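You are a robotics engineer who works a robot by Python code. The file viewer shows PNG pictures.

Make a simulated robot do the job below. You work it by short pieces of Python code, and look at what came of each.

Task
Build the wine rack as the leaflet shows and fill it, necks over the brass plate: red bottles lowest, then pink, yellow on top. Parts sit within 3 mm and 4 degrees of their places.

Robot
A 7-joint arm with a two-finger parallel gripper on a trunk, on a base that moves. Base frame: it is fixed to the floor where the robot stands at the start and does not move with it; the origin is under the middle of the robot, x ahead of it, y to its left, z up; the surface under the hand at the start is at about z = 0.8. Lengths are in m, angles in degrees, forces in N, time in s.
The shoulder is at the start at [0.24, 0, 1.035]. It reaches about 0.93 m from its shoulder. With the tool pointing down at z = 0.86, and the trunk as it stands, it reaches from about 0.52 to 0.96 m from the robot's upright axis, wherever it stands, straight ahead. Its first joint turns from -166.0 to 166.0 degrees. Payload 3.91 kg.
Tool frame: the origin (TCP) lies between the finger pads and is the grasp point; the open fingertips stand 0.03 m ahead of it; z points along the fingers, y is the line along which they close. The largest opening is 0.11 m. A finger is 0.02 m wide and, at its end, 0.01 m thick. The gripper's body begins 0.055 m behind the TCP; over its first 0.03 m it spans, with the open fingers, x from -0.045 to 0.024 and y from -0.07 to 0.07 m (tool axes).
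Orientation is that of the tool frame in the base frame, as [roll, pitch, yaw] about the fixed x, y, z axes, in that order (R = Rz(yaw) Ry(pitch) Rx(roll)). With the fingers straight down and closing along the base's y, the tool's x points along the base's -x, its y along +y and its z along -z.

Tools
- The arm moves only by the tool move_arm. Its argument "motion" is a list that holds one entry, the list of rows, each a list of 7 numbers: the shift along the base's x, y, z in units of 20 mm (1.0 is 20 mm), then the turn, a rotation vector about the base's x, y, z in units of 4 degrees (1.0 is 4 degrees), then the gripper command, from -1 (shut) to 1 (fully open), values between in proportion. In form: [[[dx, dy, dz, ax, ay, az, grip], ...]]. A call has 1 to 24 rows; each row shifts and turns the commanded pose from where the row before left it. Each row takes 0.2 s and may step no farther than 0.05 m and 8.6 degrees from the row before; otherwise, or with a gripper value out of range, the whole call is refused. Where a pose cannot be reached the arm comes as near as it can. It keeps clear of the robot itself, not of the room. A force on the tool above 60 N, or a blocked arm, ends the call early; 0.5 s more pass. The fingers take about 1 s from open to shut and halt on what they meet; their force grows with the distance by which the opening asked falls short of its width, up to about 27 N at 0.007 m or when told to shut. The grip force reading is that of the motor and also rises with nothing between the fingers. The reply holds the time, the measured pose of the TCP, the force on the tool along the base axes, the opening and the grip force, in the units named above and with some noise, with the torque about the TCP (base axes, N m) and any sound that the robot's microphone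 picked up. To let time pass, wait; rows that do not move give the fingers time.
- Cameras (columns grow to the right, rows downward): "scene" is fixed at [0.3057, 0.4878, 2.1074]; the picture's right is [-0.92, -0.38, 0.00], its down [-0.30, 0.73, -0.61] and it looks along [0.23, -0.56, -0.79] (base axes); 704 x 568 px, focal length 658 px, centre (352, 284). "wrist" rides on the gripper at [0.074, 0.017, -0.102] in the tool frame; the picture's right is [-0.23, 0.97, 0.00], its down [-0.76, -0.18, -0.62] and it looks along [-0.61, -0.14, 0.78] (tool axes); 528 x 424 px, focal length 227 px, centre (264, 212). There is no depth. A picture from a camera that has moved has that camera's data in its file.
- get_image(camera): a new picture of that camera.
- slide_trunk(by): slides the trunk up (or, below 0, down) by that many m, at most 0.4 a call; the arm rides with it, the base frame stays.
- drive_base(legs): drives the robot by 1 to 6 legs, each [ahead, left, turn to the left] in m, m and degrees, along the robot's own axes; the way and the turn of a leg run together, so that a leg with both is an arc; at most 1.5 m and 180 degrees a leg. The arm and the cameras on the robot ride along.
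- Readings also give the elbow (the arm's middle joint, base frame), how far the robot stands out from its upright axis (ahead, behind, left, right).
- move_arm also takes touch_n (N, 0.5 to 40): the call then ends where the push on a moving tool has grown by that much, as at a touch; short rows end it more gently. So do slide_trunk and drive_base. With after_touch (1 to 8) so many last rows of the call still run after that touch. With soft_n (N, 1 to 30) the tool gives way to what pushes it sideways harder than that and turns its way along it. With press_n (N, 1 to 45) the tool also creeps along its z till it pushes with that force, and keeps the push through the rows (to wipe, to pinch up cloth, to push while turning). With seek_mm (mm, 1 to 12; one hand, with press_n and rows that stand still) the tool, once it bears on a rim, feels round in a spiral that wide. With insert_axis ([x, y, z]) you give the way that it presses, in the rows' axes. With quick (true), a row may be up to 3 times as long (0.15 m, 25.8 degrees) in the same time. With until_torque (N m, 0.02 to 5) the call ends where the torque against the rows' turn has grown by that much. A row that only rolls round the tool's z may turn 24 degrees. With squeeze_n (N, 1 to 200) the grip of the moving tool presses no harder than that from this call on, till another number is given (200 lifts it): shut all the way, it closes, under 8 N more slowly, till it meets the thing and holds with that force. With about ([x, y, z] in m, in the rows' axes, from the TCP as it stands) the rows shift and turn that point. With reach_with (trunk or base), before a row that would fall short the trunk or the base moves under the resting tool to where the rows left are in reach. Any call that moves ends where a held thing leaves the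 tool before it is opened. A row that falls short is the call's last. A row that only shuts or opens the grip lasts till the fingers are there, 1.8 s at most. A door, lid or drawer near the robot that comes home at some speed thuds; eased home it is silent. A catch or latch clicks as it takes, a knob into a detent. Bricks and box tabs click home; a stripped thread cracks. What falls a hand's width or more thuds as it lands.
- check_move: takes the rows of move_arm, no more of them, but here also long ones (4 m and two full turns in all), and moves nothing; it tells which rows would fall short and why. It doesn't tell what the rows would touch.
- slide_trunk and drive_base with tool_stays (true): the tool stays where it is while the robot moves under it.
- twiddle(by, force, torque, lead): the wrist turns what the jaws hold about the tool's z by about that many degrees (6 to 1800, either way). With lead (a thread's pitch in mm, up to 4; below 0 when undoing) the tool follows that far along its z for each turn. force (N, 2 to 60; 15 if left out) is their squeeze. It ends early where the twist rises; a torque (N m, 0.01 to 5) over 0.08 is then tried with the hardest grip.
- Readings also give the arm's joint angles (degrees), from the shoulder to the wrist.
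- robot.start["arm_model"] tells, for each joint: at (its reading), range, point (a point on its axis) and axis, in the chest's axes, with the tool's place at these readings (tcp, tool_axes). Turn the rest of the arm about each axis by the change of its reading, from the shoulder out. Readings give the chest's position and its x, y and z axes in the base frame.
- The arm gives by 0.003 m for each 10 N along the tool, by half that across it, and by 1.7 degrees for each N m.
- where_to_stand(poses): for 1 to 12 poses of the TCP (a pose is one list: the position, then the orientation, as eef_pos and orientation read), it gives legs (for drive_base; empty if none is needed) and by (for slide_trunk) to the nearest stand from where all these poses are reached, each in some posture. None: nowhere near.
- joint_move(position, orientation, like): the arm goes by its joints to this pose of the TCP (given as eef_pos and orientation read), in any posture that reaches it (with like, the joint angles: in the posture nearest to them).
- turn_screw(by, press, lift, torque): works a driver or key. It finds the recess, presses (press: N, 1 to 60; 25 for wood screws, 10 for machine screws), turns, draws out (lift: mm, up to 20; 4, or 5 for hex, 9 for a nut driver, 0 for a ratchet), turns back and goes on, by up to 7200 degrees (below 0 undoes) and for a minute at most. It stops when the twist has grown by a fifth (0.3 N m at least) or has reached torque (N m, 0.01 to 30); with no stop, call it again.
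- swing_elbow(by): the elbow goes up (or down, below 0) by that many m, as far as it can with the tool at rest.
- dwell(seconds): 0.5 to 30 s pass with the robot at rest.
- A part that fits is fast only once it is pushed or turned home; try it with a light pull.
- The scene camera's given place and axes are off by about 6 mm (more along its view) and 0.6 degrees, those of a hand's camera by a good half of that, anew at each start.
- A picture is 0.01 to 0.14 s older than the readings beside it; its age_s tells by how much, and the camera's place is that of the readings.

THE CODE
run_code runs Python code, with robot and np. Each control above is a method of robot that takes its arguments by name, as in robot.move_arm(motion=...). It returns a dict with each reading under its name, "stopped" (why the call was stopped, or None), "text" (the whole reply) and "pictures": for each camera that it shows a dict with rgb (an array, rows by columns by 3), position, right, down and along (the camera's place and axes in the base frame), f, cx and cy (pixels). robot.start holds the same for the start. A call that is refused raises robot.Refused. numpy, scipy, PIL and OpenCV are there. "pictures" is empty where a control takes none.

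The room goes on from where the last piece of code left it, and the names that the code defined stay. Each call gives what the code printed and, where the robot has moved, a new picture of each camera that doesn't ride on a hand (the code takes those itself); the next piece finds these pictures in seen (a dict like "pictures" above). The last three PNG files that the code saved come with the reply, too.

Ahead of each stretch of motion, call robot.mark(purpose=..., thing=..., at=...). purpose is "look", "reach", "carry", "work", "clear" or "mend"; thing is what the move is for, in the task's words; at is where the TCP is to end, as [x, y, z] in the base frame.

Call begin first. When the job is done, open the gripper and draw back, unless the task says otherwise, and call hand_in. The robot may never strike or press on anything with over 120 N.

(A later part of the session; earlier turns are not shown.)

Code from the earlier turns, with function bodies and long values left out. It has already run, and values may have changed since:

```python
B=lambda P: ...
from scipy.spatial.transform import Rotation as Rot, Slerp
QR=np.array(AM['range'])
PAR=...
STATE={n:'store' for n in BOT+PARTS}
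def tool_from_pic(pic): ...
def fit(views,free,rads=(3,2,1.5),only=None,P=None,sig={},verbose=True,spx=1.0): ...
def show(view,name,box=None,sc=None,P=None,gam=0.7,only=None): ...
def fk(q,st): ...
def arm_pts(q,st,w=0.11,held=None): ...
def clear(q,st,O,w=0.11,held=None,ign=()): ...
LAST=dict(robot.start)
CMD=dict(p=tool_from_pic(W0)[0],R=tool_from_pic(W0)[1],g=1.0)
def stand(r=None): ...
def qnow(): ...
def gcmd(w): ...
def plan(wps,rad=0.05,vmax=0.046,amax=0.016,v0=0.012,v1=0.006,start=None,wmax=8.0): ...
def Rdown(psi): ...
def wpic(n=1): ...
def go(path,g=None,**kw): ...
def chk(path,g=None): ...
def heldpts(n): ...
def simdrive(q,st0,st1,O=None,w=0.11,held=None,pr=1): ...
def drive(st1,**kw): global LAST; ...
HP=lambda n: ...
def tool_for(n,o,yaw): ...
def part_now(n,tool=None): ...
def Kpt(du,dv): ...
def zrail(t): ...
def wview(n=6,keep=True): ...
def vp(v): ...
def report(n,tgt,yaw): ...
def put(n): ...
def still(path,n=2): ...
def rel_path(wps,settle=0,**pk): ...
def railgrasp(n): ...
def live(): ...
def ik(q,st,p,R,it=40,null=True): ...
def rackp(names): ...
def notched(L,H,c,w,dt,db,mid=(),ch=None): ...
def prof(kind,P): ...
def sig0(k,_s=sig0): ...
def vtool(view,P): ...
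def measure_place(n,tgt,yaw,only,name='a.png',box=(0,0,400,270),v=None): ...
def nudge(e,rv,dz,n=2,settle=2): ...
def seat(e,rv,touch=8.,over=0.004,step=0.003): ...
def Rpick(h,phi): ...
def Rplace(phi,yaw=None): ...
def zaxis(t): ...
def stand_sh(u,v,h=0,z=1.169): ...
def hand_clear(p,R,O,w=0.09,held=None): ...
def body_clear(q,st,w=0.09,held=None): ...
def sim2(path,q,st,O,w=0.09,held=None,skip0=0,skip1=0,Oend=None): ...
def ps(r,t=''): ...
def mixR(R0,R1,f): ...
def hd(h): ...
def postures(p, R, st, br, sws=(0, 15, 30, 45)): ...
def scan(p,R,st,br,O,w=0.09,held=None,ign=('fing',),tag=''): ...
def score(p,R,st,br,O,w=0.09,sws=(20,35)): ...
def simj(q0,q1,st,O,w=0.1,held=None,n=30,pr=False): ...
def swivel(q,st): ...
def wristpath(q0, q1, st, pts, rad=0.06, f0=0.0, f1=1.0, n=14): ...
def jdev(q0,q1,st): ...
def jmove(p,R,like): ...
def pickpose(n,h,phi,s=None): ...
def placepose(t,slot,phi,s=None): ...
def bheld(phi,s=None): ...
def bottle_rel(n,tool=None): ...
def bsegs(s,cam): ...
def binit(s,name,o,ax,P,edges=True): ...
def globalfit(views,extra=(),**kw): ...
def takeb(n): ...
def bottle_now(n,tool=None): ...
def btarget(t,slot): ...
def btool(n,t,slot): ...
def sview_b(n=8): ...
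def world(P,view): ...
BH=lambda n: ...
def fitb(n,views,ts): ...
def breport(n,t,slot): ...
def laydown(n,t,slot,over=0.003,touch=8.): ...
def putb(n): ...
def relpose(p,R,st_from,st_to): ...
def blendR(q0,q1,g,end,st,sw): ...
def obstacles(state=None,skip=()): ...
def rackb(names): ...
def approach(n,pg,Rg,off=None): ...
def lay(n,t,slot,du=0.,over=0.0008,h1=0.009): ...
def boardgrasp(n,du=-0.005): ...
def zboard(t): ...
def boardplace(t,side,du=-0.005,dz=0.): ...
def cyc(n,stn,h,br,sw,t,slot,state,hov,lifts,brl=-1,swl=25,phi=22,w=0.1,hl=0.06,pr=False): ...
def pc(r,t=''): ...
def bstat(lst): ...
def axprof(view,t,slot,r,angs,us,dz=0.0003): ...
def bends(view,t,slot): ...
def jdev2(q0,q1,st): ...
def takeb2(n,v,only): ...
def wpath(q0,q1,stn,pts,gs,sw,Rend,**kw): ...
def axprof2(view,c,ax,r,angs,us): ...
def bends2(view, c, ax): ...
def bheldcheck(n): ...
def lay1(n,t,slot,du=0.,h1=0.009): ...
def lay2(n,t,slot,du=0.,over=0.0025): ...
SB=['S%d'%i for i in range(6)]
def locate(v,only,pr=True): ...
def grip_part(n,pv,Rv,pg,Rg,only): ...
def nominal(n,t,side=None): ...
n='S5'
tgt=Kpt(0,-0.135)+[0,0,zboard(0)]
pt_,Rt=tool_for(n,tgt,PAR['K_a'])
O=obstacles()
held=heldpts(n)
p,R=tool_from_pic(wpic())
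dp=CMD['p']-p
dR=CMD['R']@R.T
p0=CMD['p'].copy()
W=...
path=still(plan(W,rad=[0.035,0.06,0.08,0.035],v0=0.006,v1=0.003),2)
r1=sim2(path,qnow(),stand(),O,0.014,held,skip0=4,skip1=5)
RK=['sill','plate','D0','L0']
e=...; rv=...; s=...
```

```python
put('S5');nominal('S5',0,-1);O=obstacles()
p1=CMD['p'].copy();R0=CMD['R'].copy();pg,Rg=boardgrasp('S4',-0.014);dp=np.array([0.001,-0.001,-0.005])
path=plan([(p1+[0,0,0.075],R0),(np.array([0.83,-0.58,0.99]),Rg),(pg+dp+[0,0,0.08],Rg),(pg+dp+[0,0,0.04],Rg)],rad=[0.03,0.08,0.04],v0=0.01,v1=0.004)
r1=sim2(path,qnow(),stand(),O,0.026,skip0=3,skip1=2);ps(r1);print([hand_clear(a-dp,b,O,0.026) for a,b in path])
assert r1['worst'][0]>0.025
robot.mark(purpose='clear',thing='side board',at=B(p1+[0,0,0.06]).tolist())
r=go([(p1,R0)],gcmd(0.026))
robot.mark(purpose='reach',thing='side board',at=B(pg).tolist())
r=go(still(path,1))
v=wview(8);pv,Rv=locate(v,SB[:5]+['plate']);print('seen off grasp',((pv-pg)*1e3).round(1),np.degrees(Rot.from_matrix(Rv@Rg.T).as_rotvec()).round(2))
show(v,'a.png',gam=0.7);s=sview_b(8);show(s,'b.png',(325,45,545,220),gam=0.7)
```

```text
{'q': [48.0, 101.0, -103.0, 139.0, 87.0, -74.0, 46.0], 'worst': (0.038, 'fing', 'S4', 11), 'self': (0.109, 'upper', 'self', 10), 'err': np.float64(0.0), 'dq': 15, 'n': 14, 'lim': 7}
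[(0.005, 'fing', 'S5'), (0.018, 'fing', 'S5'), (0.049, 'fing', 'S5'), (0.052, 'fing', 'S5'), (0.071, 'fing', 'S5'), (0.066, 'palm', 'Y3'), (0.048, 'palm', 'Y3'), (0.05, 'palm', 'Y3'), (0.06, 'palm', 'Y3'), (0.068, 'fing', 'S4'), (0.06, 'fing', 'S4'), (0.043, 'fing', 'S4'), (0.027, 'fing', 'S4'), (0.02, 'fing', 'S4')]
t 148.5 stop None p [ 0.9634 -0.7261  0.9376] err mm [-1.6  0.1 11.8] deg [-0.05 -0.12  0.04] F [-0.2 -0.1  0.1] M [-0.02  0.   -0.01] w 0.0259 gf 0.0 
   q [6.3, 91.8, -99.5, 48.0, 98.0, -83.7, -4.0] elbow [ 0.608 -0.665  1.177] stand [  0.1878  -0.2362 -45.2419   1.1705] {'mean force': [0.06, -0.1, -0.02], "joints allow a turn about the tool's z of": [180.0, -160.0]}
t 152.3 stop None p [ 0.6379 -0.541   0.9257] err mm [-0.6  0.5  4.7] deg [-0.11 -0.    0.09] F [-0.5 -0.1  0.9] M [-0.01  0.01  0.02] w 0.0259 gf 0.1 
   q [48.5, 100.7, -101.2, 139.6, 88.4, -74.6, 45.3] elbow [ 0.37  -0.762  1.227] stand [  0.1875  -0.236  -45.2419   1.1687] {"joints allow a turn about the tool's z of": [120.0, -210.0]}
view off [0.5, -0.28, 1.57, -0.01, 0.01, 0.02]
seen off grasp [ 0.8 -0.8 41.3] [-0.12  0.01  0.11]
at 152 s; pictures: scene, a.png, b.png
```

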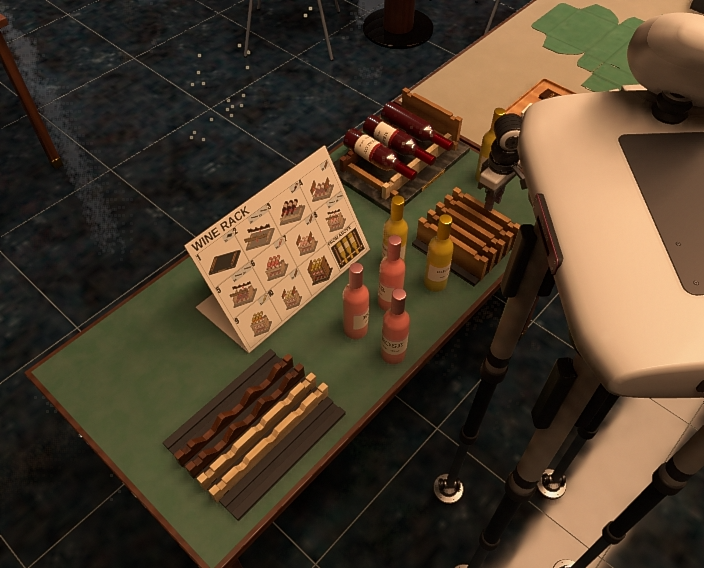

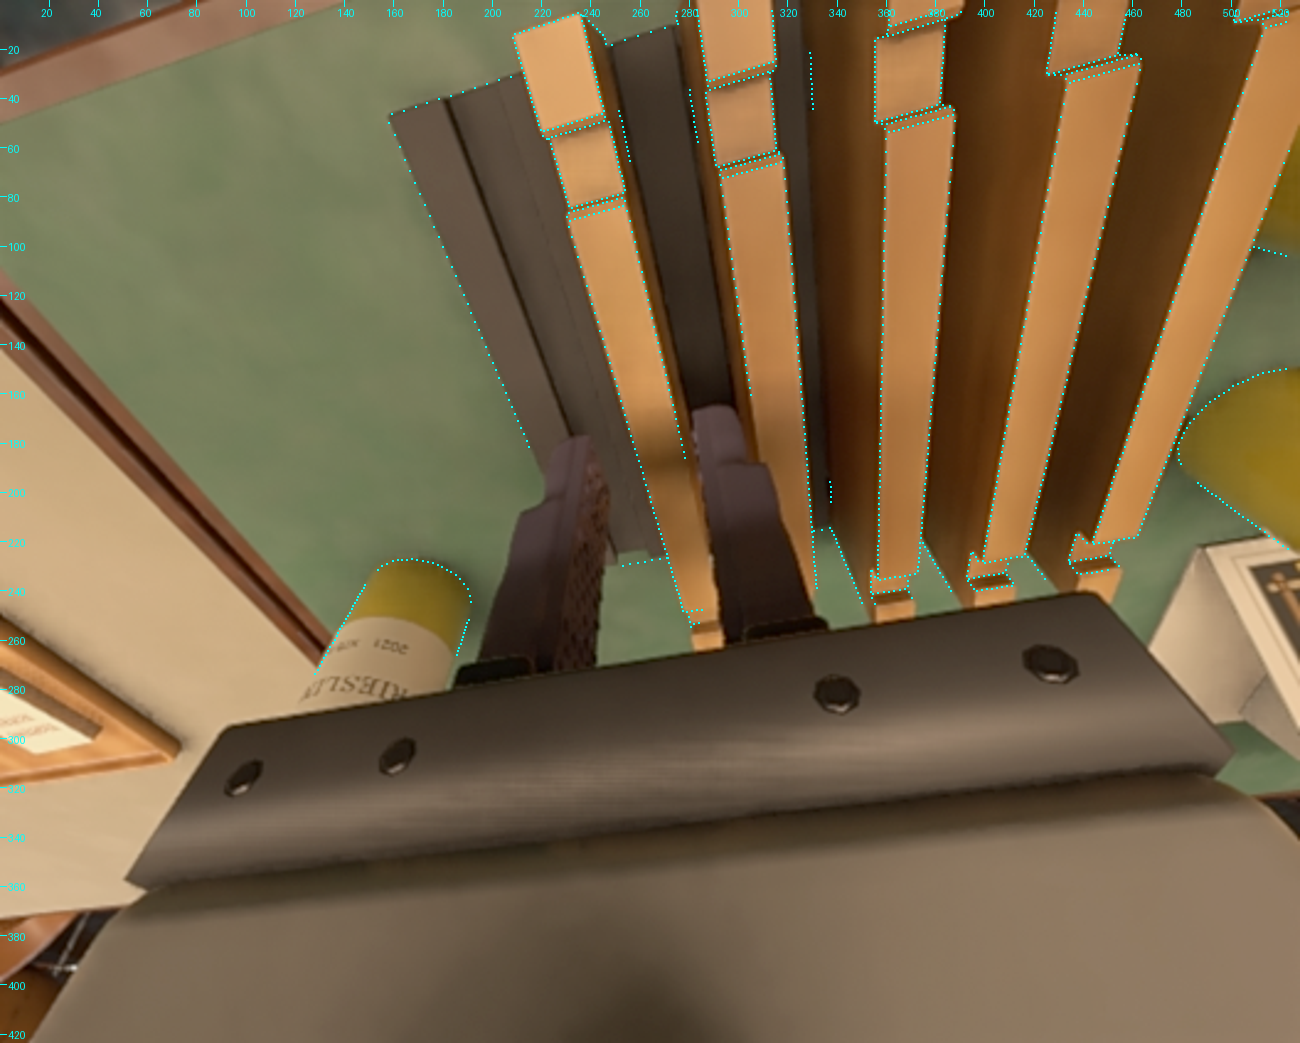

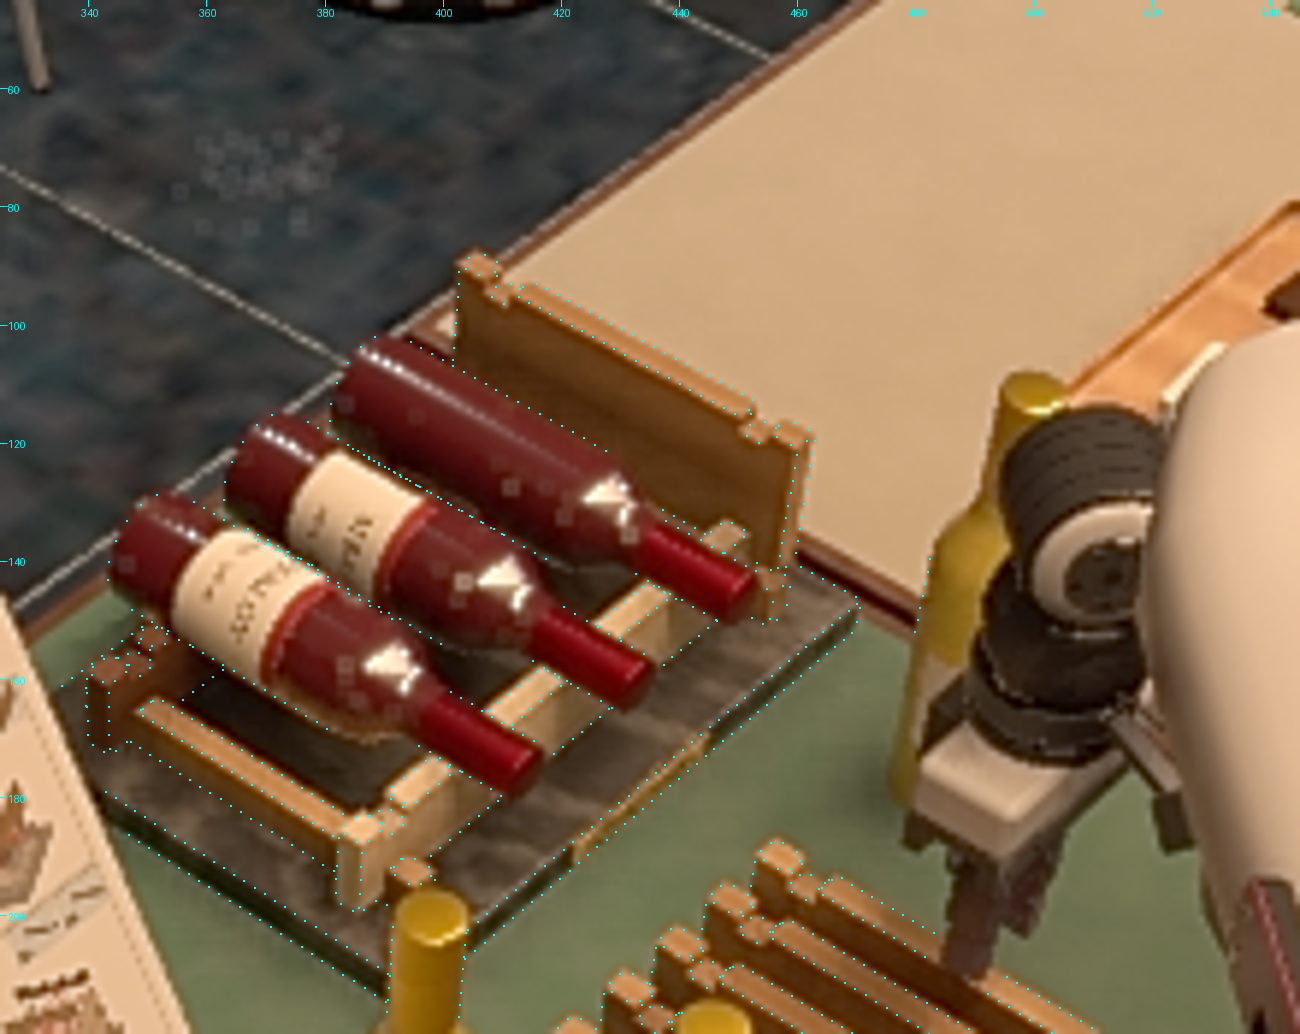

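```python
n='S4';v=grip_part(n,pv,Rv,pg,Rg,SB[:4])
assert 0.012<LAST['gripper_width']<0.015
tgt=Kpt(0,0.135)+[0,0,zboard(0)];pt_,Rt=tool_for(n,tgt,PAR['K_a']);O=obstacles();held=heldpts(n)
p,R=tool_from_pic(wpic());dp=CMD['p']-p;dR=CMD['R']@R.T;p0=CMD['p'].copy();print(dp)
W=[(p0+[0,0,0.06],CMD['R']),(np.array([0.73,-0.54,1.015]),CMD['R']),(pt_+dp+[0,0,0.085],dR@Rt),(pt_+dp+[0,0,0.025],dR@Rt)]
path=still(plan(W,rad=[0.035,0.06,0.04],v0=0.006,v1=0.003),2)
r1=sim2(path,qnow(),stand(),O,0.014,held,skip0=4,skip1=5);ps(r1);hc=[hand_clear(a-dp,b,O,0.014,held) for a,b in path];print(hc)
assert r1['worst'][0]>0.02 and r1['lim']>=3
robot.mark(purpose='carry',thing='side board',at=B(pt_).tolist())
r=go(path)
RK=['sill','plate','D0','L0','S5']
v,e,rv=measure_place(n,tgt,PAR['K_a'],RK,box=(60,0,380,270))
```

```text
t 153.4 stop None p [ 0.6366 -0.5392  0.8853] err mm [-1.   1.5  5.5] deg [-0.26 -0.08  0.2 ] F [0.6 0.  0.4] M [-0.03 -0.01 -0.03] w 0.0259 gf 0.1 
   q [46.6, 97.5, -108.5, 138.6, 80.8, -72.2, 47.2] elbow [ 0.382 -0.765  1.207] stand [  0.1866  -0.2358 -45.247    1.1709] {"joints allow a turn about the tool's z of": [130.0, -220.0]}
off grasp [-0.9  1.3 -0.7]
t 154.2 stop None p [ 0.6366 -0.5392  0.8853] err mm [-1.   1.6  5.5] deg [-0.23 -0.08  0.2 ] F [-0.1  0.6 -0.6] M [-0.    0.06 -0.02] w 0.0139 gf 27.2 
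   q [46.6, 97.5, -108.5, 138.6, 80.8, -72.1, 47.2] elbow [ 0.38  -0.765  1.208] stand [  0.1866  -0.2358 -45.2419   1.1709] {'mean force': [-0.09, -0.02, 0.26], "joints allow a turn about the tool's z of": [130.0, -220.0]}
in hand [-0.0147 -0.0012  0.0793]
   hand [-0.0147, -0.0001, 0.079, 0.0061] view [0.1, 0.1, -0.5]
[ 0.001  -0.0016 -0.0055]
 {'q': [-3.0, 96.0, -100.0, 76.0, 99.0, -82.0, 33.0], 'worst': (0.029, 'held', 'R2', 6), 'self': (0.111, 'upper', 'self', 2), 'err': np.float64(0.0), 'dq': 9, 'n': 16, 'lim': 8}
[(0.013, 'fing', 'S3'), (0.019, 'held', 'S3'), (0.019, 'held', 'S3'), (0.034, 'held', 'S3'), (0.047, 'held', 'R2'), (0.05, 'held', 'R2'), (0.035, 'held', 'R2'), (0.036, 'held', 'R2'), (0.04, 'held', 'R2'), (0.045, 'held', 'R2'), (0.039, 'held', 'R2'), (0.026, 'held', 'R2'), (0.014, 'held', 'D0'), (0.008, 'held', 'D0'), (0.008, 'held', 'D0'), (0.008, 'held', 'D0')]
t 157.5 stop None p [ 0.9651 -0.4586  0.9579] err mm [-0.1 -0.8  5.4] deg [-0.38 -0.08  0.26] F [ 0.6 -1.3 -1.6] M [-0.01  0.03  0.01] w 0.0139 gf 27.0 
   q [-2.8, 96.8, -99.4, 76.2, 98.8, -82.6, 32.9] elbow [ 0.644 -0.622  1.207] stand [  0.1888  -0.2348 -45.2419   1.1685] {'mean force': [-0.19, -0.25, -1.46], "joints allow a turn about the tool's z of": [140.0, -200.0]}
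S4 off mm [ 0.9 -2.7 25. ] deg [-0.15  0.01  0.05]
   hand [-0.0147, -0.0002, 0.0789, 0.0207] seen off mm [-0.  -1.8 24.2] deg [-0.1   0.03  0.01]
at 158 s; pictures: scene, a.png
```

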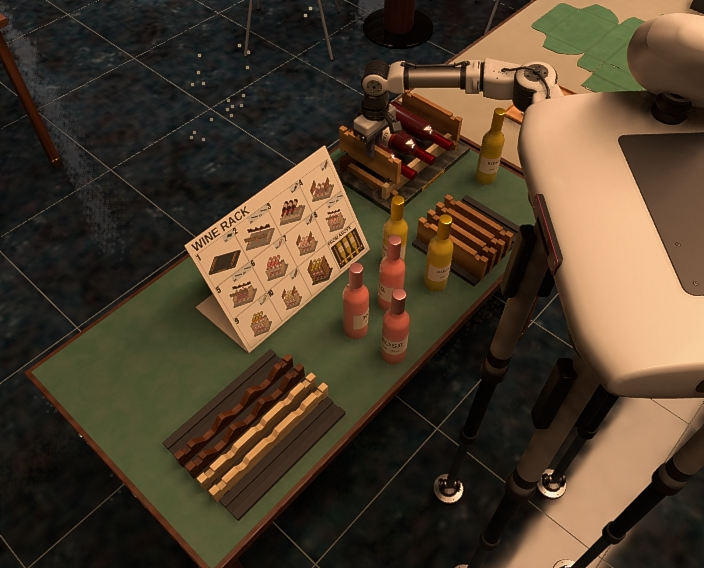

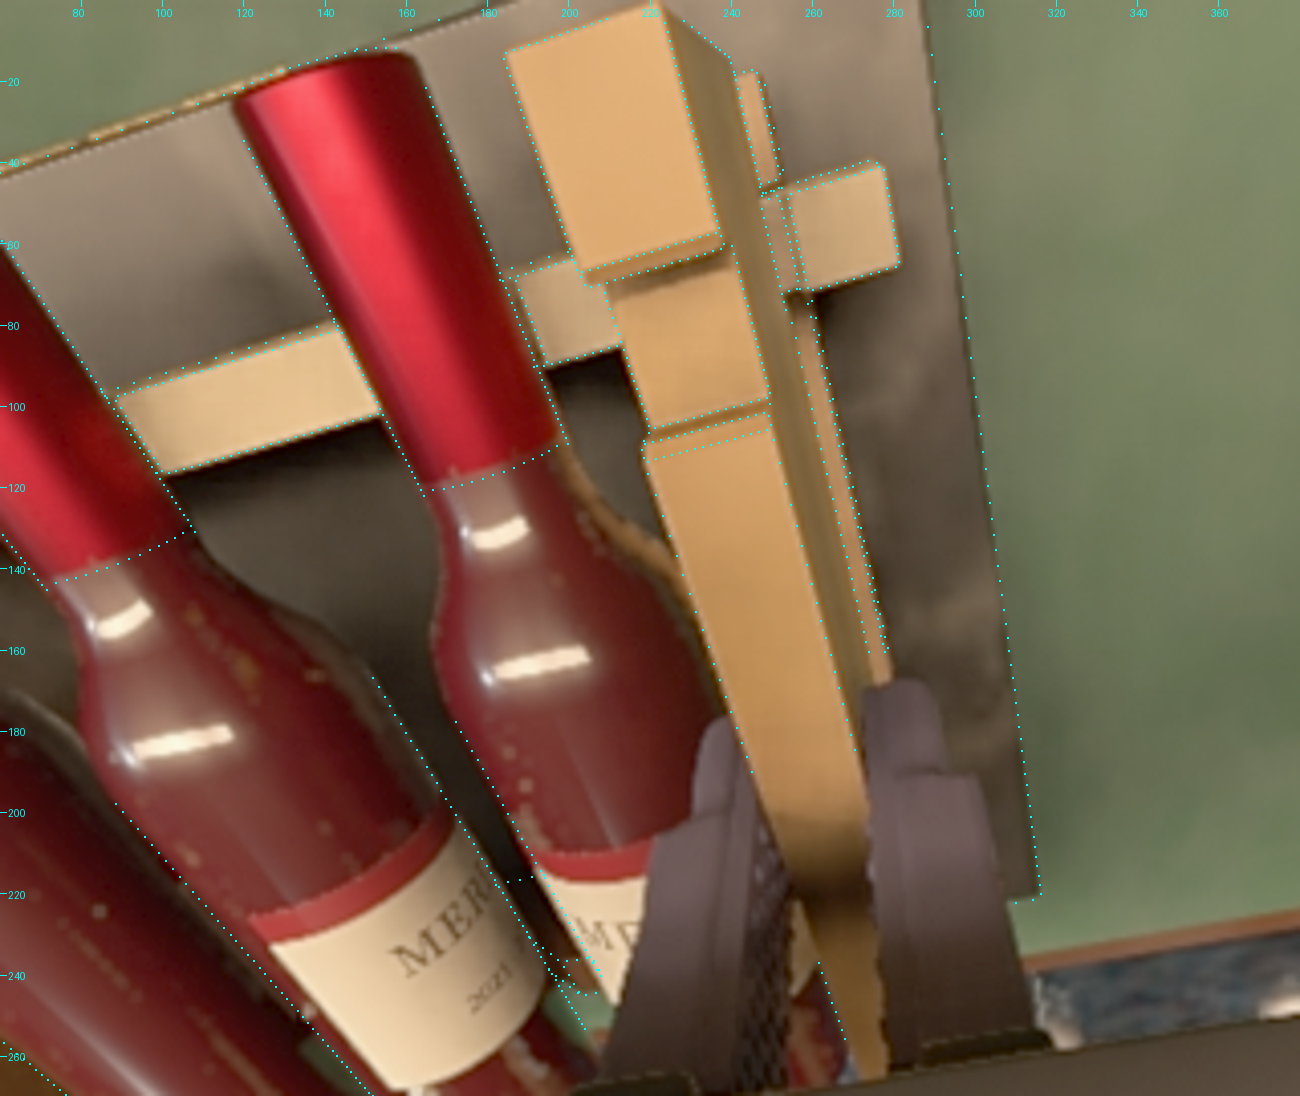

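```python
def measure_place(n,tgt,yaw,only,name='a.png',box=(0,0,400,270),v=None):
    v=v or wview(8);v['rs']=1.5;h='h'+n;sg={h+'_rz':0.1,h+'_z':0.0007,h+'_x':0.0015,h+'_y':0.0003};sg.update({k:0.0012 for k in vp(v)[:2]})
    fit([v],[h+'_x',h+'_y',h+'_z',h+'_rz']+vp(v),only=only+[n],rads=(2.5,1.5,1),sig=sg,verbose=False)
    e,rv=report(n,tgt,yaw);w=vtool(v,PAR);o,rv2=part_now(n,(w['p'],w['R']));e2=o-tgt;rv2=rv2-[0,0,yaw]
    print('   hand',[round(PAR[h+k],4) for k in('_x','_y','_z','_rz')],'seen off mm',(e2*1e3).round(1),'deg',rv2.round(2))
    show(v,name,box,gam=0.6);return v,0.15*e+0.85*e2,(rv+rv2)/2
def place_in(n,tgt,e,rv,RK,box):
    r=go(nudge(e,rv,0.0195-e[2],settle=1))
    v,e,rv=measure_place(n,tgt,PAR['K_a'],RK,box=box)
    if max(abs(e[0]),abs(e[1]))<0.0016:
        r=seat(e,rv);v,e,rv=measure_place(n,tgt,PAR['K_a'],RK,box=box)
    s=sview_b(8);show(s,'b.png',(315,15,545,220),gam=0.7);return v,e,rv
v,e,rv=place_in(n,tgt,e,rv,RK,(60,0,380,270))
```

```text
t 158.4 stop None p [ 0.963  -0.4556  0.9527] err mm [-1.9  0.2  5.2] deg [-0.43 -0.05  0.23] F [-0.8 -0.3 -2.6] M [ 0.02 -0.02 -0.01] w 0.0139 gf 27.2 
   q [-2.9, 96.3, -99.6, 76.5, 98.4, -82.2, 33.3] elbow [ 0.645 -0.622  1.203] stand [  0.1888  -0.2349 -45.247    1.1685] {"joints allow a turn about the tool's z of": [140.0, -200.0]}
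S4 off mm [-1.2  0.5 19.6] deg [-0.07  0.02 -0.01]
   hand [-0.0147, -0.0002, 0.079, 0.0098] seen off mm [-1.1  1.  19.1] deg [-0.05  0.01  0.  ]
t 160.6 stop None p [ 0.9645 -0.4558  0.9338] err mm [-1.5  0.9  9.3] deg [-0.05 -0.07 -0.06] F [-2.3 -0.9  5.2] M [-0.14 -0.03  0.02] w 0.0139 gf 26.8 
   q [-3.2, 94.6, -100.8, 75.7, 97.6, -80.4, 33.0] elbow [ 0.645 -0.622  1.194] stand [  0.1872  -0.2351 -45.247    1.1708] {"joints allow a turn about the tool's z of": [140.0, -200.0]}
S4 off mm [0.3 0.7 0.9] deg [ 0.37 -0.02 -0.26]
   hand [-0.0147, -0.0002, 0.0789, -0.0222] seen off mm [0.5 0.1 0.1] deg [ 0.39 -0.03 -0.24]
at 161 s; pictures: scene, a.png, b.png
```

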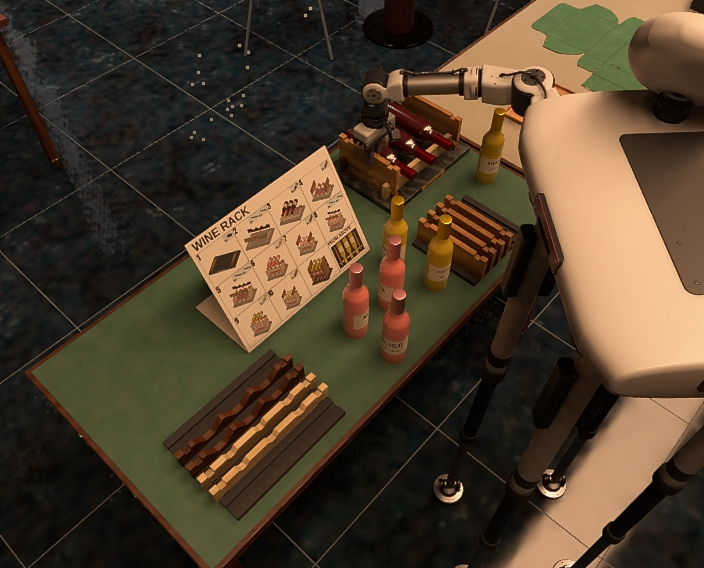

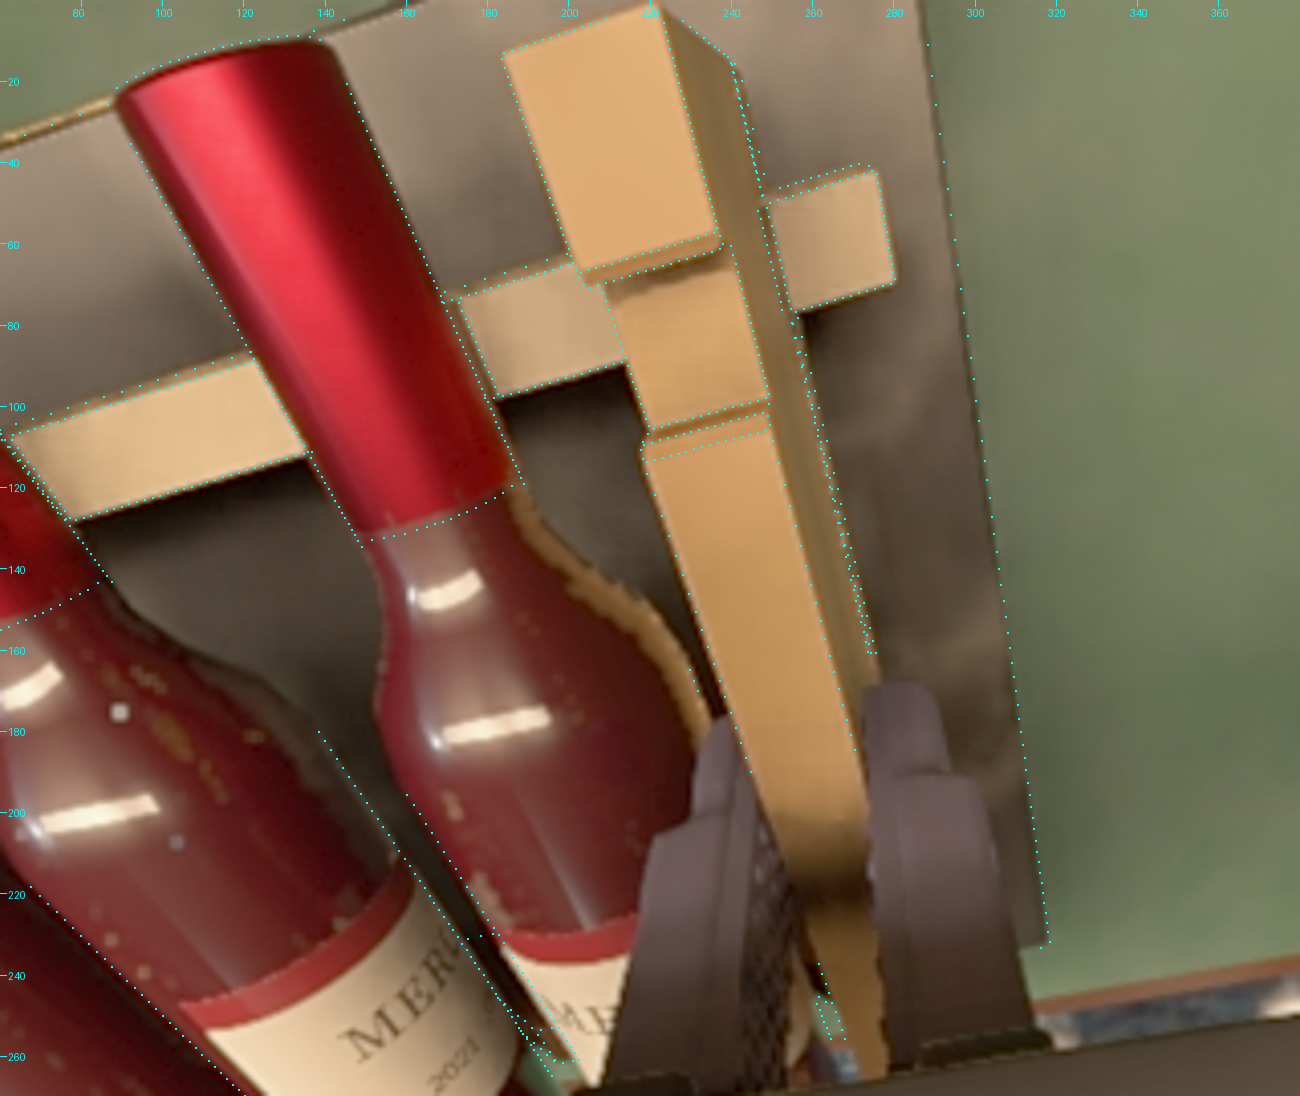

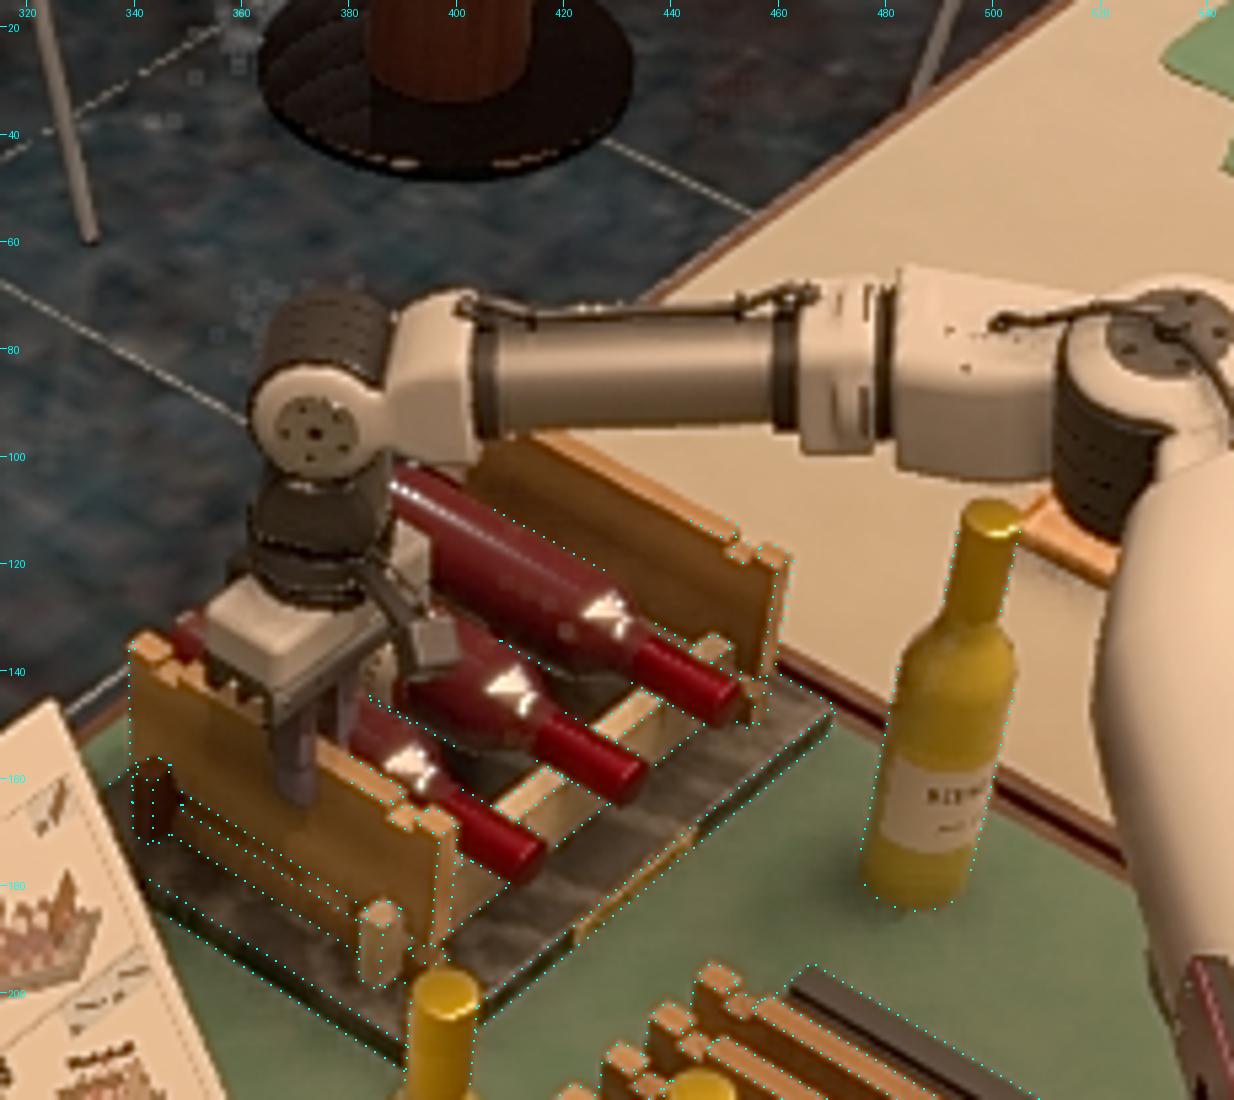

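```python
put('S4');nominal('S4',0,1)
PAR['bH']=0.233
st1=dict(STATE);st1['D1']=st1['L1']='rack';nominal('D1',1);nominal('L1',1)
def free_h(n,state,phi=22,w=0.085):
    O=obstacles(state,skip=[n]);out={}
    for h in range(-60,91,10):
        pg,Rg=pickpose(n,h,phi);d=np.array([np.cos(np.radians(h)),np.sin(np.radians(h)),0])
        out[h]=min(hand_clear(pg-d*a+[0,0,b],Rg,O,w)[0] for a,b in((0,0),(0.03,0.04),(0.03,0.1)))
    return out
for order in(('P1','P2','P3'),('P1','P3','P2')):
    s_=dict(st1)
    for n in order:
        print(n,free_h(n,s_));s_[n]='gone'
    print()
```

```text
P1 {-60: 0.025, -50: 0.027, -40: 0.032, -30: 0.039, -20: 0.048, -10: 0.055, 0: 0.064, 10: 0.061, 20: 0.054, 30: 0.046, 40: 0.038, 50: 0.031, 60: 0.026, 70: 0.025, 80: 0.006, 90: -0.025}
Traceback (most recent call last):
  File "code73", line 2, in obstacles
    O=_obst(state,skip);a=np.arctan2(1.004-0.945,0.202)
  File "code12", line 36, in obstacles
    for s in _world(P,dict(state={k:(v if v!='hand' else 'store') for k,v in st.items()})):
             ~~~~~~^^^^^^^^^^^^^^^^^^^^^^^^^^^^^^^^^^^^^^^^^^^^^^^^^^^^^^^^^^^^^^^^^^^^^^^
  File "code28", line 3, in _world
    W=_world0(P,view)
  File "code9", line 107, in world
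    k='k'+n;ax=Rz(P[k+'_a'])@np.array([-1,0,np.tan(np.radians(P[k+'_t']))]);ax/=np.linalg.norm(ax)
                  ~^^^^^^^^
KeyError: 'kP1_a'
at 161 s; pictures: none, as the robot has not moved
```

```python
def nominalb(n,t,slot):
    c=btarget(t,slot);k='k'+n;PAR.update({k+'_u':c[0],k+'_v':c[1],k+'_z':c[2]+0.0003,k+'_a':PAR['K_a'],k+'_t':0.})
for n,sl in(('P1',-1),('P2',1),('P3',0)): nominalb(n,1,sl)
for n,sl in(('Y1',-1),('Y2',1),('Y3',0)): nominalb(n,2,sl)
for order in(('P1','P2','P3'),('P1','P3','P2')):
    s_=dict(st1)
    for n in order:
        print(n,free_h(n,s_));s_[n]='rack'
    print()
s_=dict(s_)
for n in('Y1','Y2','Y3'): print(n,free_h(n,s_));s_[n]='rack'
```

```text
P1 {-60: 0.025, -50: 0.027, -40: 0.032, -30: 0.039, -20: 0.048, -10: 0.055, 0: 0.064, 10: 0.061, 20: 0.054, 30: 0.046, 40: 0.038, 50: 0.031, 60: 0.026, 70: 0.025, 80: 0.006, 90: -0.025}
P2 {-60: 0.042, -50: 0.035, -40: 0.031, -30: 0.029, -20: 0.03, -10: 0.029, 0: 0.027, 10: 0.014, 20: 0.004, 30: -0.006, 40: -0.019, 50: -0.03, 60: -0.032, 70: -0.042, 80: -0.053, 90: -0.051}
P3 {-60: 0.049, -50: 0.046, -40: 0.046, -30: 0.047, -20: 0.046, -10: 0.033, 0: 0.023, 10: 0.013, 20: 0.0, 30: -0.016, 40: -0.031, 50: -0.029, 60: -0.051, 70: -0.07, 80: -0.05, 90: -0.03}

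P1 {-60: 0.025, -50: 0.027, -40: 0.032, -30: 0.039, -20: 0.048, -10: 0.055, 0: 0.064, 10: 0.061, 20: 0.054, 30: 0.046, 40: 0.038, 50: 0.031, 60: 0.026, 70: 0.025, 80: 0.006, 90: -0.025}
P3 {-60: -0.03, -50: -0.018, -40: -0.006, -30: 0.004, -20: 0.014, -10: 0.027, 0: 0.023, 10: 0.013, 20: 0.0, 30: -0.016, 40: -0.031, 50: -0.029, 60: -0.051, 70: -0.07, 80: -0.05, 90: -0.03}
P2 {-60: 0.046, -50: 0.049, -40: 0.06, -30: 0.068, -20: 0.068, -10: 0.068, 0: 0.068, 10: 0.068, 20: 0.068, 30: 0.068, 40: 0.055, 50: 0.022, 60: -0.01, 70: -0.042, 80: -0.053, 90: -0.027}

Y1 {-60: 0.032, -50: 0.028, -40: 0.025, -30: 0.023, -20: 0.023, -10: 0.02, 0: 0.006, 10: -0.006, 20: -0.002, 30: -0.005, 40: -0.005, 50: -0.002, 60: -0.006, 70: -0.006, 80: -0.006, 90: -0.006}
Y2 {-60: 0.058, -50: 0.054, -40: 0.051, -30: 0.049, -20: 0.049, -10: 0.046, 0: 0.033, 10: 0.017, 20: 0.003, 30: -0.002, 40: -0.005, 50: -0.006, 60: -0.002, 70: -0.002, 80: -0.002, 90: -0.002}
Y3 {-60: 0.03, -50: 0.037, -40: 0.05, -30: 0.06, -20: 0.067, -10: 0.068, 0: 0.068, 10: 0.068, 20: 0.068, 30: 0.068, 40: 0.068, 50: 0.063, 60: 0.057, 70: 0.053, 80: 0.053, 90: 0.053}
at 161 s; pictures: none, as the robot has not moved
```

```python
def pickeval(n,h,stn,state,br=-1,sws=(0,20,35,50,65),phi=22,w=0.085):
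    Ox=obstacles(state,skip=[n]);pg,Rg=pickpose(n,h,phi);out=[]
    for sw,q in postures(pg,Rg,stn,br,sws):
        lim=np.minimum(q-QR[:,0],QR[:,1]-q);
        if lim.min()<0: out.append((sw,'lim',int(lim.argmin()+1),round(lim.min())));continue
        L=[l[0] for l in arm_pts(q,stn,w)];c=clear(q,stn,Ox,w,None,('fing','palm','cam','body'))
        out.append((sw,q.round(0).astype(int).tolist(),round(lim.min()),c,body_clear(q,stn,w)[0]))
    return out
sP1=dict(st1);sP3=dict(sP1,P1='rack');sP2=dict(sP3,P3='rack')
for shp in((0.28,-0.43,10),(0.26,-0.5,10),(0.30,-0.36,10)):
    stn=stand_sh(*shp);print('stand',shp)
    for n,h,s_ in(('P1',40,sP1),('P1',25,sP1),('P3',0,sP3),('P2',35,sP2)):
        print(' ',n,h,pickeval(n,h,stn,s_,sws=(15,35,55)))
```

```text
stand (0.28, -0.43, 10)
  P1 40 [(15, [18, 88, -130, 136, -10, -86, -65], 11, (0.033, 'fore', 'Y1'), 0.153), (35, [5, 102, -138, 136, -3, -88, -47], 9, (0.054, 'fore', 'Y1'), 0.141), (55, 'lim', 3, -3)]
  P1 25 [(15, [7, 88, -127, 133, 4, -103, -56], 12, (0.025, 'fore', 'Y1'), 0.156), (35, [-5, 102, -137, 133, 15, -100, -37], 10, (0.08, 'fore', 'Y1'), 0.139), (55, 'lim', 3, -2)]
  P3 0 [(15, [21, 88, -126, 129, 11, -108, -52], 7, (0.014, 'fore', 'Y1'), 0.152), (35, [9, 102, -135, 129, 24, -103, -34], 12, (0.035, 'fore', 'Y1'), 0.14), (55, 'lim', 3, -1)]
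  P2 35 [(15, [25, 88, -123, 124, -6, -72, -69], 23, (-0.005, 'fore', 'Y1'), 0.15), (35, [14, 102, -134, 124, -2, -73, -50], 13, (0.013, 'fore', 'Y1'), 0.139), (55, 'lim', 3, 0)]
stand (0.26, -0.5, 10)
  P1 40 [(15, [10, 88, -124, 126, -2, -82, -65], 21, (0.047, 'fore', 'Y1'), 0.155), (35, [-2, 102, -134, 126, 4, -82, -47], 13, (0.067, 'fore', 'Y1'), 0.14), (55, 'lim', 3, -1)]
  P1 25 [(15, [1, 88, -122, 121, 9, -98, -58], 17, (0.042, 'fore', 'Y1'), 0.156), (35, [-10, 101, -133, 121, 20, -94, -41], 14, (0.088, 'fore', 'Y1'), 0.137), (55, 'lim', 3, 0)]
  P3 0 [(15, [12, 87, -121, 118, 16, -106, -53], 9, (0.025, 'fore', 'Y1'), 0.155), (35, [2, 101, -132, 118, 30, -99, -37], 15, (0.042, 'fore', 'Y1'), 0.141), (55, [-12, 112, -147, 118, 41, -89, -23], 0, (0.077, 'flange', 'Y1'), 0.124)]
  P2 35 [(15, [14, 87, -120, 113, 0, -70, -69], 27, (0.002, 'fore', 'Y1'), 0.155), (35, [5, 101, -132, 113, 5, -69, -52], 15, (0.018, 'fore', 'Y1'), 0.141), (55, [-8, 112, -146, 113, 10, -67, -34], 1, (0.05, 'fore', 'Y1'), 0.126)]
stand (0.3, -0.36, 10)
  P1 40 [(15, [28, 88, -137, 145, -20, -88, -66], 2, (0.027, 'fore', 'Y1'), 0.123), (35, [13, 100, -144, 145, -14, -93, -48], 2, (0.04, 'fore', 'Y1'), 0.125), (55, 'lim', 3, -8)]
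  P1 25 [(15, [14, 88, -135, 143, -5, -108, -54], 4, (0.012, 'fore', 'Y1'), 0.144), (35, [0, 101, -142, 143, 8, -108, -34], 4, (0.075, 'fore', 'Y1'), 0.142), (55, 'lim', 3, -6)]
  P3 0 [(15, [32, 88, -131, 139, 2, -109, -52], 6, (0.011, 'fore', 'Y1'), 0.145), (35, [19, 101, -139, 139, 15, -107, -33], 8, (0.028, 'fore', 'Y1'), 0.138), (55, 'lim', 3, -4)]
  P2 35 [(15, [36, 88, -128, 133, -13, -72, -70], 14, (-0.005, 'fore', 'Y1'), 0.142), (35, [23, 102, -137, 133, -10, -76, -51], 10, (0.009, 'fore', 'Y1'), 0.135), (55, 'lim', 3, -2)]
at 161 s; pictures: none, as the robot has not moved
```

```python
O=obstacles();stA=(0.215,-0.33,0.,1.169);p1=CMD['p'].copy();R0=CMD['R'].copy();dp=np.array([0.001,-0.001,-0.005])
pg,Rg=railgrasp('D1')
for end,psi in(((0.925,-0.40,1.125),205),((0.92,-0.33,1.14),215),((0.92,-0.25,1.14),222)):
    lift=plan([(p1+[0,0,0.09],R0),(np.array(end),Rdown(psi))],rad=0.04,v0=0.01,v1=0.015)
    r1=sim2(lift,qnow(),stand(),O,0.026,skip0=3);ps(r1,'lift');simdrive(r1['q'],stand(),stA,O,0.026)
    pe,Re=fk(r1['q'],stA)[:2]
    path=plan([(np.array([0.77,0.17,1.08]),Rg),(pg+[0,0,0.1],Rg),(pg+[0,0,0.042],Rg)],start=(pe,Re),rad=[0.06,0.04],v1=0.004)
    ps(sim2(path,r1['q'],stA,O,0.026,skip1=2),'reach')
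```

```text
lift {'q': [-3.0, 109.0, -87.0, 82.0, 108.0, -95.0, 16.0], 'worst': (0.063, 'palm', 'S4', 0), 'self': (0.125, 'upper', 'self', 7), 'err': np.float64(0.0), 'dq': 4, 'n': 8, 'lim': 15}
drive [ 0.064 -0.079 45.247] worst (0.037, 'fing', 'leaf', np.float64(0.29)) max u 0.215 tcp [0.8516 0.0778 1.1232]
reach {'q': [-26.0, 91.0, -102.0, 76.0, 94.0, -79.0, 12.0], 'worst': (0.038, 'fing', 'D1', 8), 'self': (0.124, 'upper', 'self', 2), 'err': np.float64(0.0), 'dq': 4, 'n': 11, 'lim': 16}
lift {'q': [-10.0, 109.0, -86.0, 81.0, 109.0, -97.0, 12.0], 'worst': (0.061, 'palm', 'S4', 0), 'self': (0.12, 'upper', 'self', 9), 'err': np.float64(0.0), 'dq': 4, 'n': 10, 'lim': 15}
drive [ 0.064 -0.079 45.247] worst (0.059, 'fing', 'leaf', np.float64(0.12)) max u 0.215 tcp [0.7983 0.1236 1.1382]
reach {'q': [-26.0, 90.0, -102.0, 76.0, 93.0, -79.0, 12.0], 'worst': (0.038, 'fing', 'D1', 7), 'self': (0.121, 'upper', 'self', 0), 'err': np.float64(0.0), 'dq': 3, 'n': 10, 'lim': 15}
lift {'q': [-21.0, 109.0, -87.0, 76.0, 108.0, -97.0, 11.0], 'worst': (0.041, 'fing', 'leaf', 5), 'self': (0.114, 'upper', 'self', 9), 'err': np.float64(0.0), 'dq': 4, 'n': 10, 'lim': 15}
drive [ 0.064 -0.079 45.247] worst (0.062, 'fing', 'leaf', np.float64(0.0)) max u 0.215 tcp [0.7415 0.1799 1.1382]
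reach {'q': [-26.0, 90.0, -102.0, 76.0, 93.0, -79.0, 12.0], 'worst': (0.04, 'fing', 'D1', 6), 'self': (0.116, 'upper', 'self', 0), 'err': np.float64(0.0), 'dq': 3, 'n': 9, 'lim': 16}
at 161 s; pictures: none, as the robot has not moved
```

```python
lift=plan([(p1+[0,0,0.1],R0),(np.array([0.915,-0.30,1.145]),Rdown(222))],rad=0.04,v0=0.01,v1=0.015)
r1=sim2(lift,qnow(),stand(),O,0.026,skip0=3);ps(r1,'lift');w_=simdrive(r1['q'],stand(),stA,O,0.026)
assert r1['worst'][0]>0.04 and w_[0]>0.04
robot.mark(purpose='clear',thing='side board',at=B(p1+[0,0,0.06]).tolist())
r=go([(p1,R0)],gcmd(0.026))
robot.mark(purpose='reach',thing='dark rail',at=B(pg).tolist())
r=go(lift);v=wview(6);show(v,'a.png',gam=0.7)
r=drive(stA)
v=wview(6);s=sview_b(8);show(s,'b.png',(315,15,545,220),gam=0.7);show(v,'c.png',gam=0.7)
```

```text
lift {'q': [-14.0, 109.0, -86.0, 80.0, 108.0, -97.0, 9.0], 'worst': (0.061, 'palm', 'S4', 0), 'self': (0.118, 'upper', 'self', 10), 'err': np.float64(0.0), 'dq': 4, 'n': 11, 'lim': 15}
drive [ 0.064 -0.079 45.247] worst (0.067, 'fing', 'leaf', np.float64(0.08)) max u 0.215 tcp [0.7735 0.1412 1.1432]
t 162.6 stop None p [ 0.9642 -0.4572  0.9382] err mm [-1.8 -0.6 13.7] deg [-0.06 -0.08  0.1 ] F [-0.3 -0.5  1.1] M [-0.   -0.02  0.02] w 0.0257 gf 0.1 
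   q [-3.0, 94.9, -100.3, 75.9, 97.7, -80.9, 33.1] elbow [ 0.644 -0.619  1.192] stand [  0.1876  -0.2351 -45.2419   1.1706] {'mean force': [-0.29, 0.12, 0.19], "joints allow a turn about the tool's z of": [140.0, -200.0]}
t 165.9 stop None p [ 0.9144 -0.3007  1.1509] err mm [-0.6 -0.7  5.9] deg [ 0.09 -0.02 -0.02] F [ 0.3 -0.3  0. ] M [-0.04 -0.03 -0.01] w 0.0257 gf 0.1 
   q [-13.6, 109.3, -84.5, 79.8, 108.3, -98.4, 8.5] elbow [ 0.665 -0.555  1.291] stand [  0.1886  -0.2363 -45.2419   1.1703] {"joints allow a turn about the tool's z of": [170.0, -180.0]}
t 168.3 stop None p [0.7749 0.138  1.1519] err mm [0. 0. 0.] deg [0. 0. 0.] F [-0.1  0.4  1. ] M [-0.03 -0.02 -0.05] w 0.0257 gf 0.0 
   q [-13.7, 109.4, -84.5, 79.8, 108.3, -98.5, 8.5] elbow [ 0.776 -0.222  1.291] stand [ 0.2148 -0.3288 -0.2486  1.1696] {}
at 168 s; pictures: scene, a.png, b.png, c.png
```

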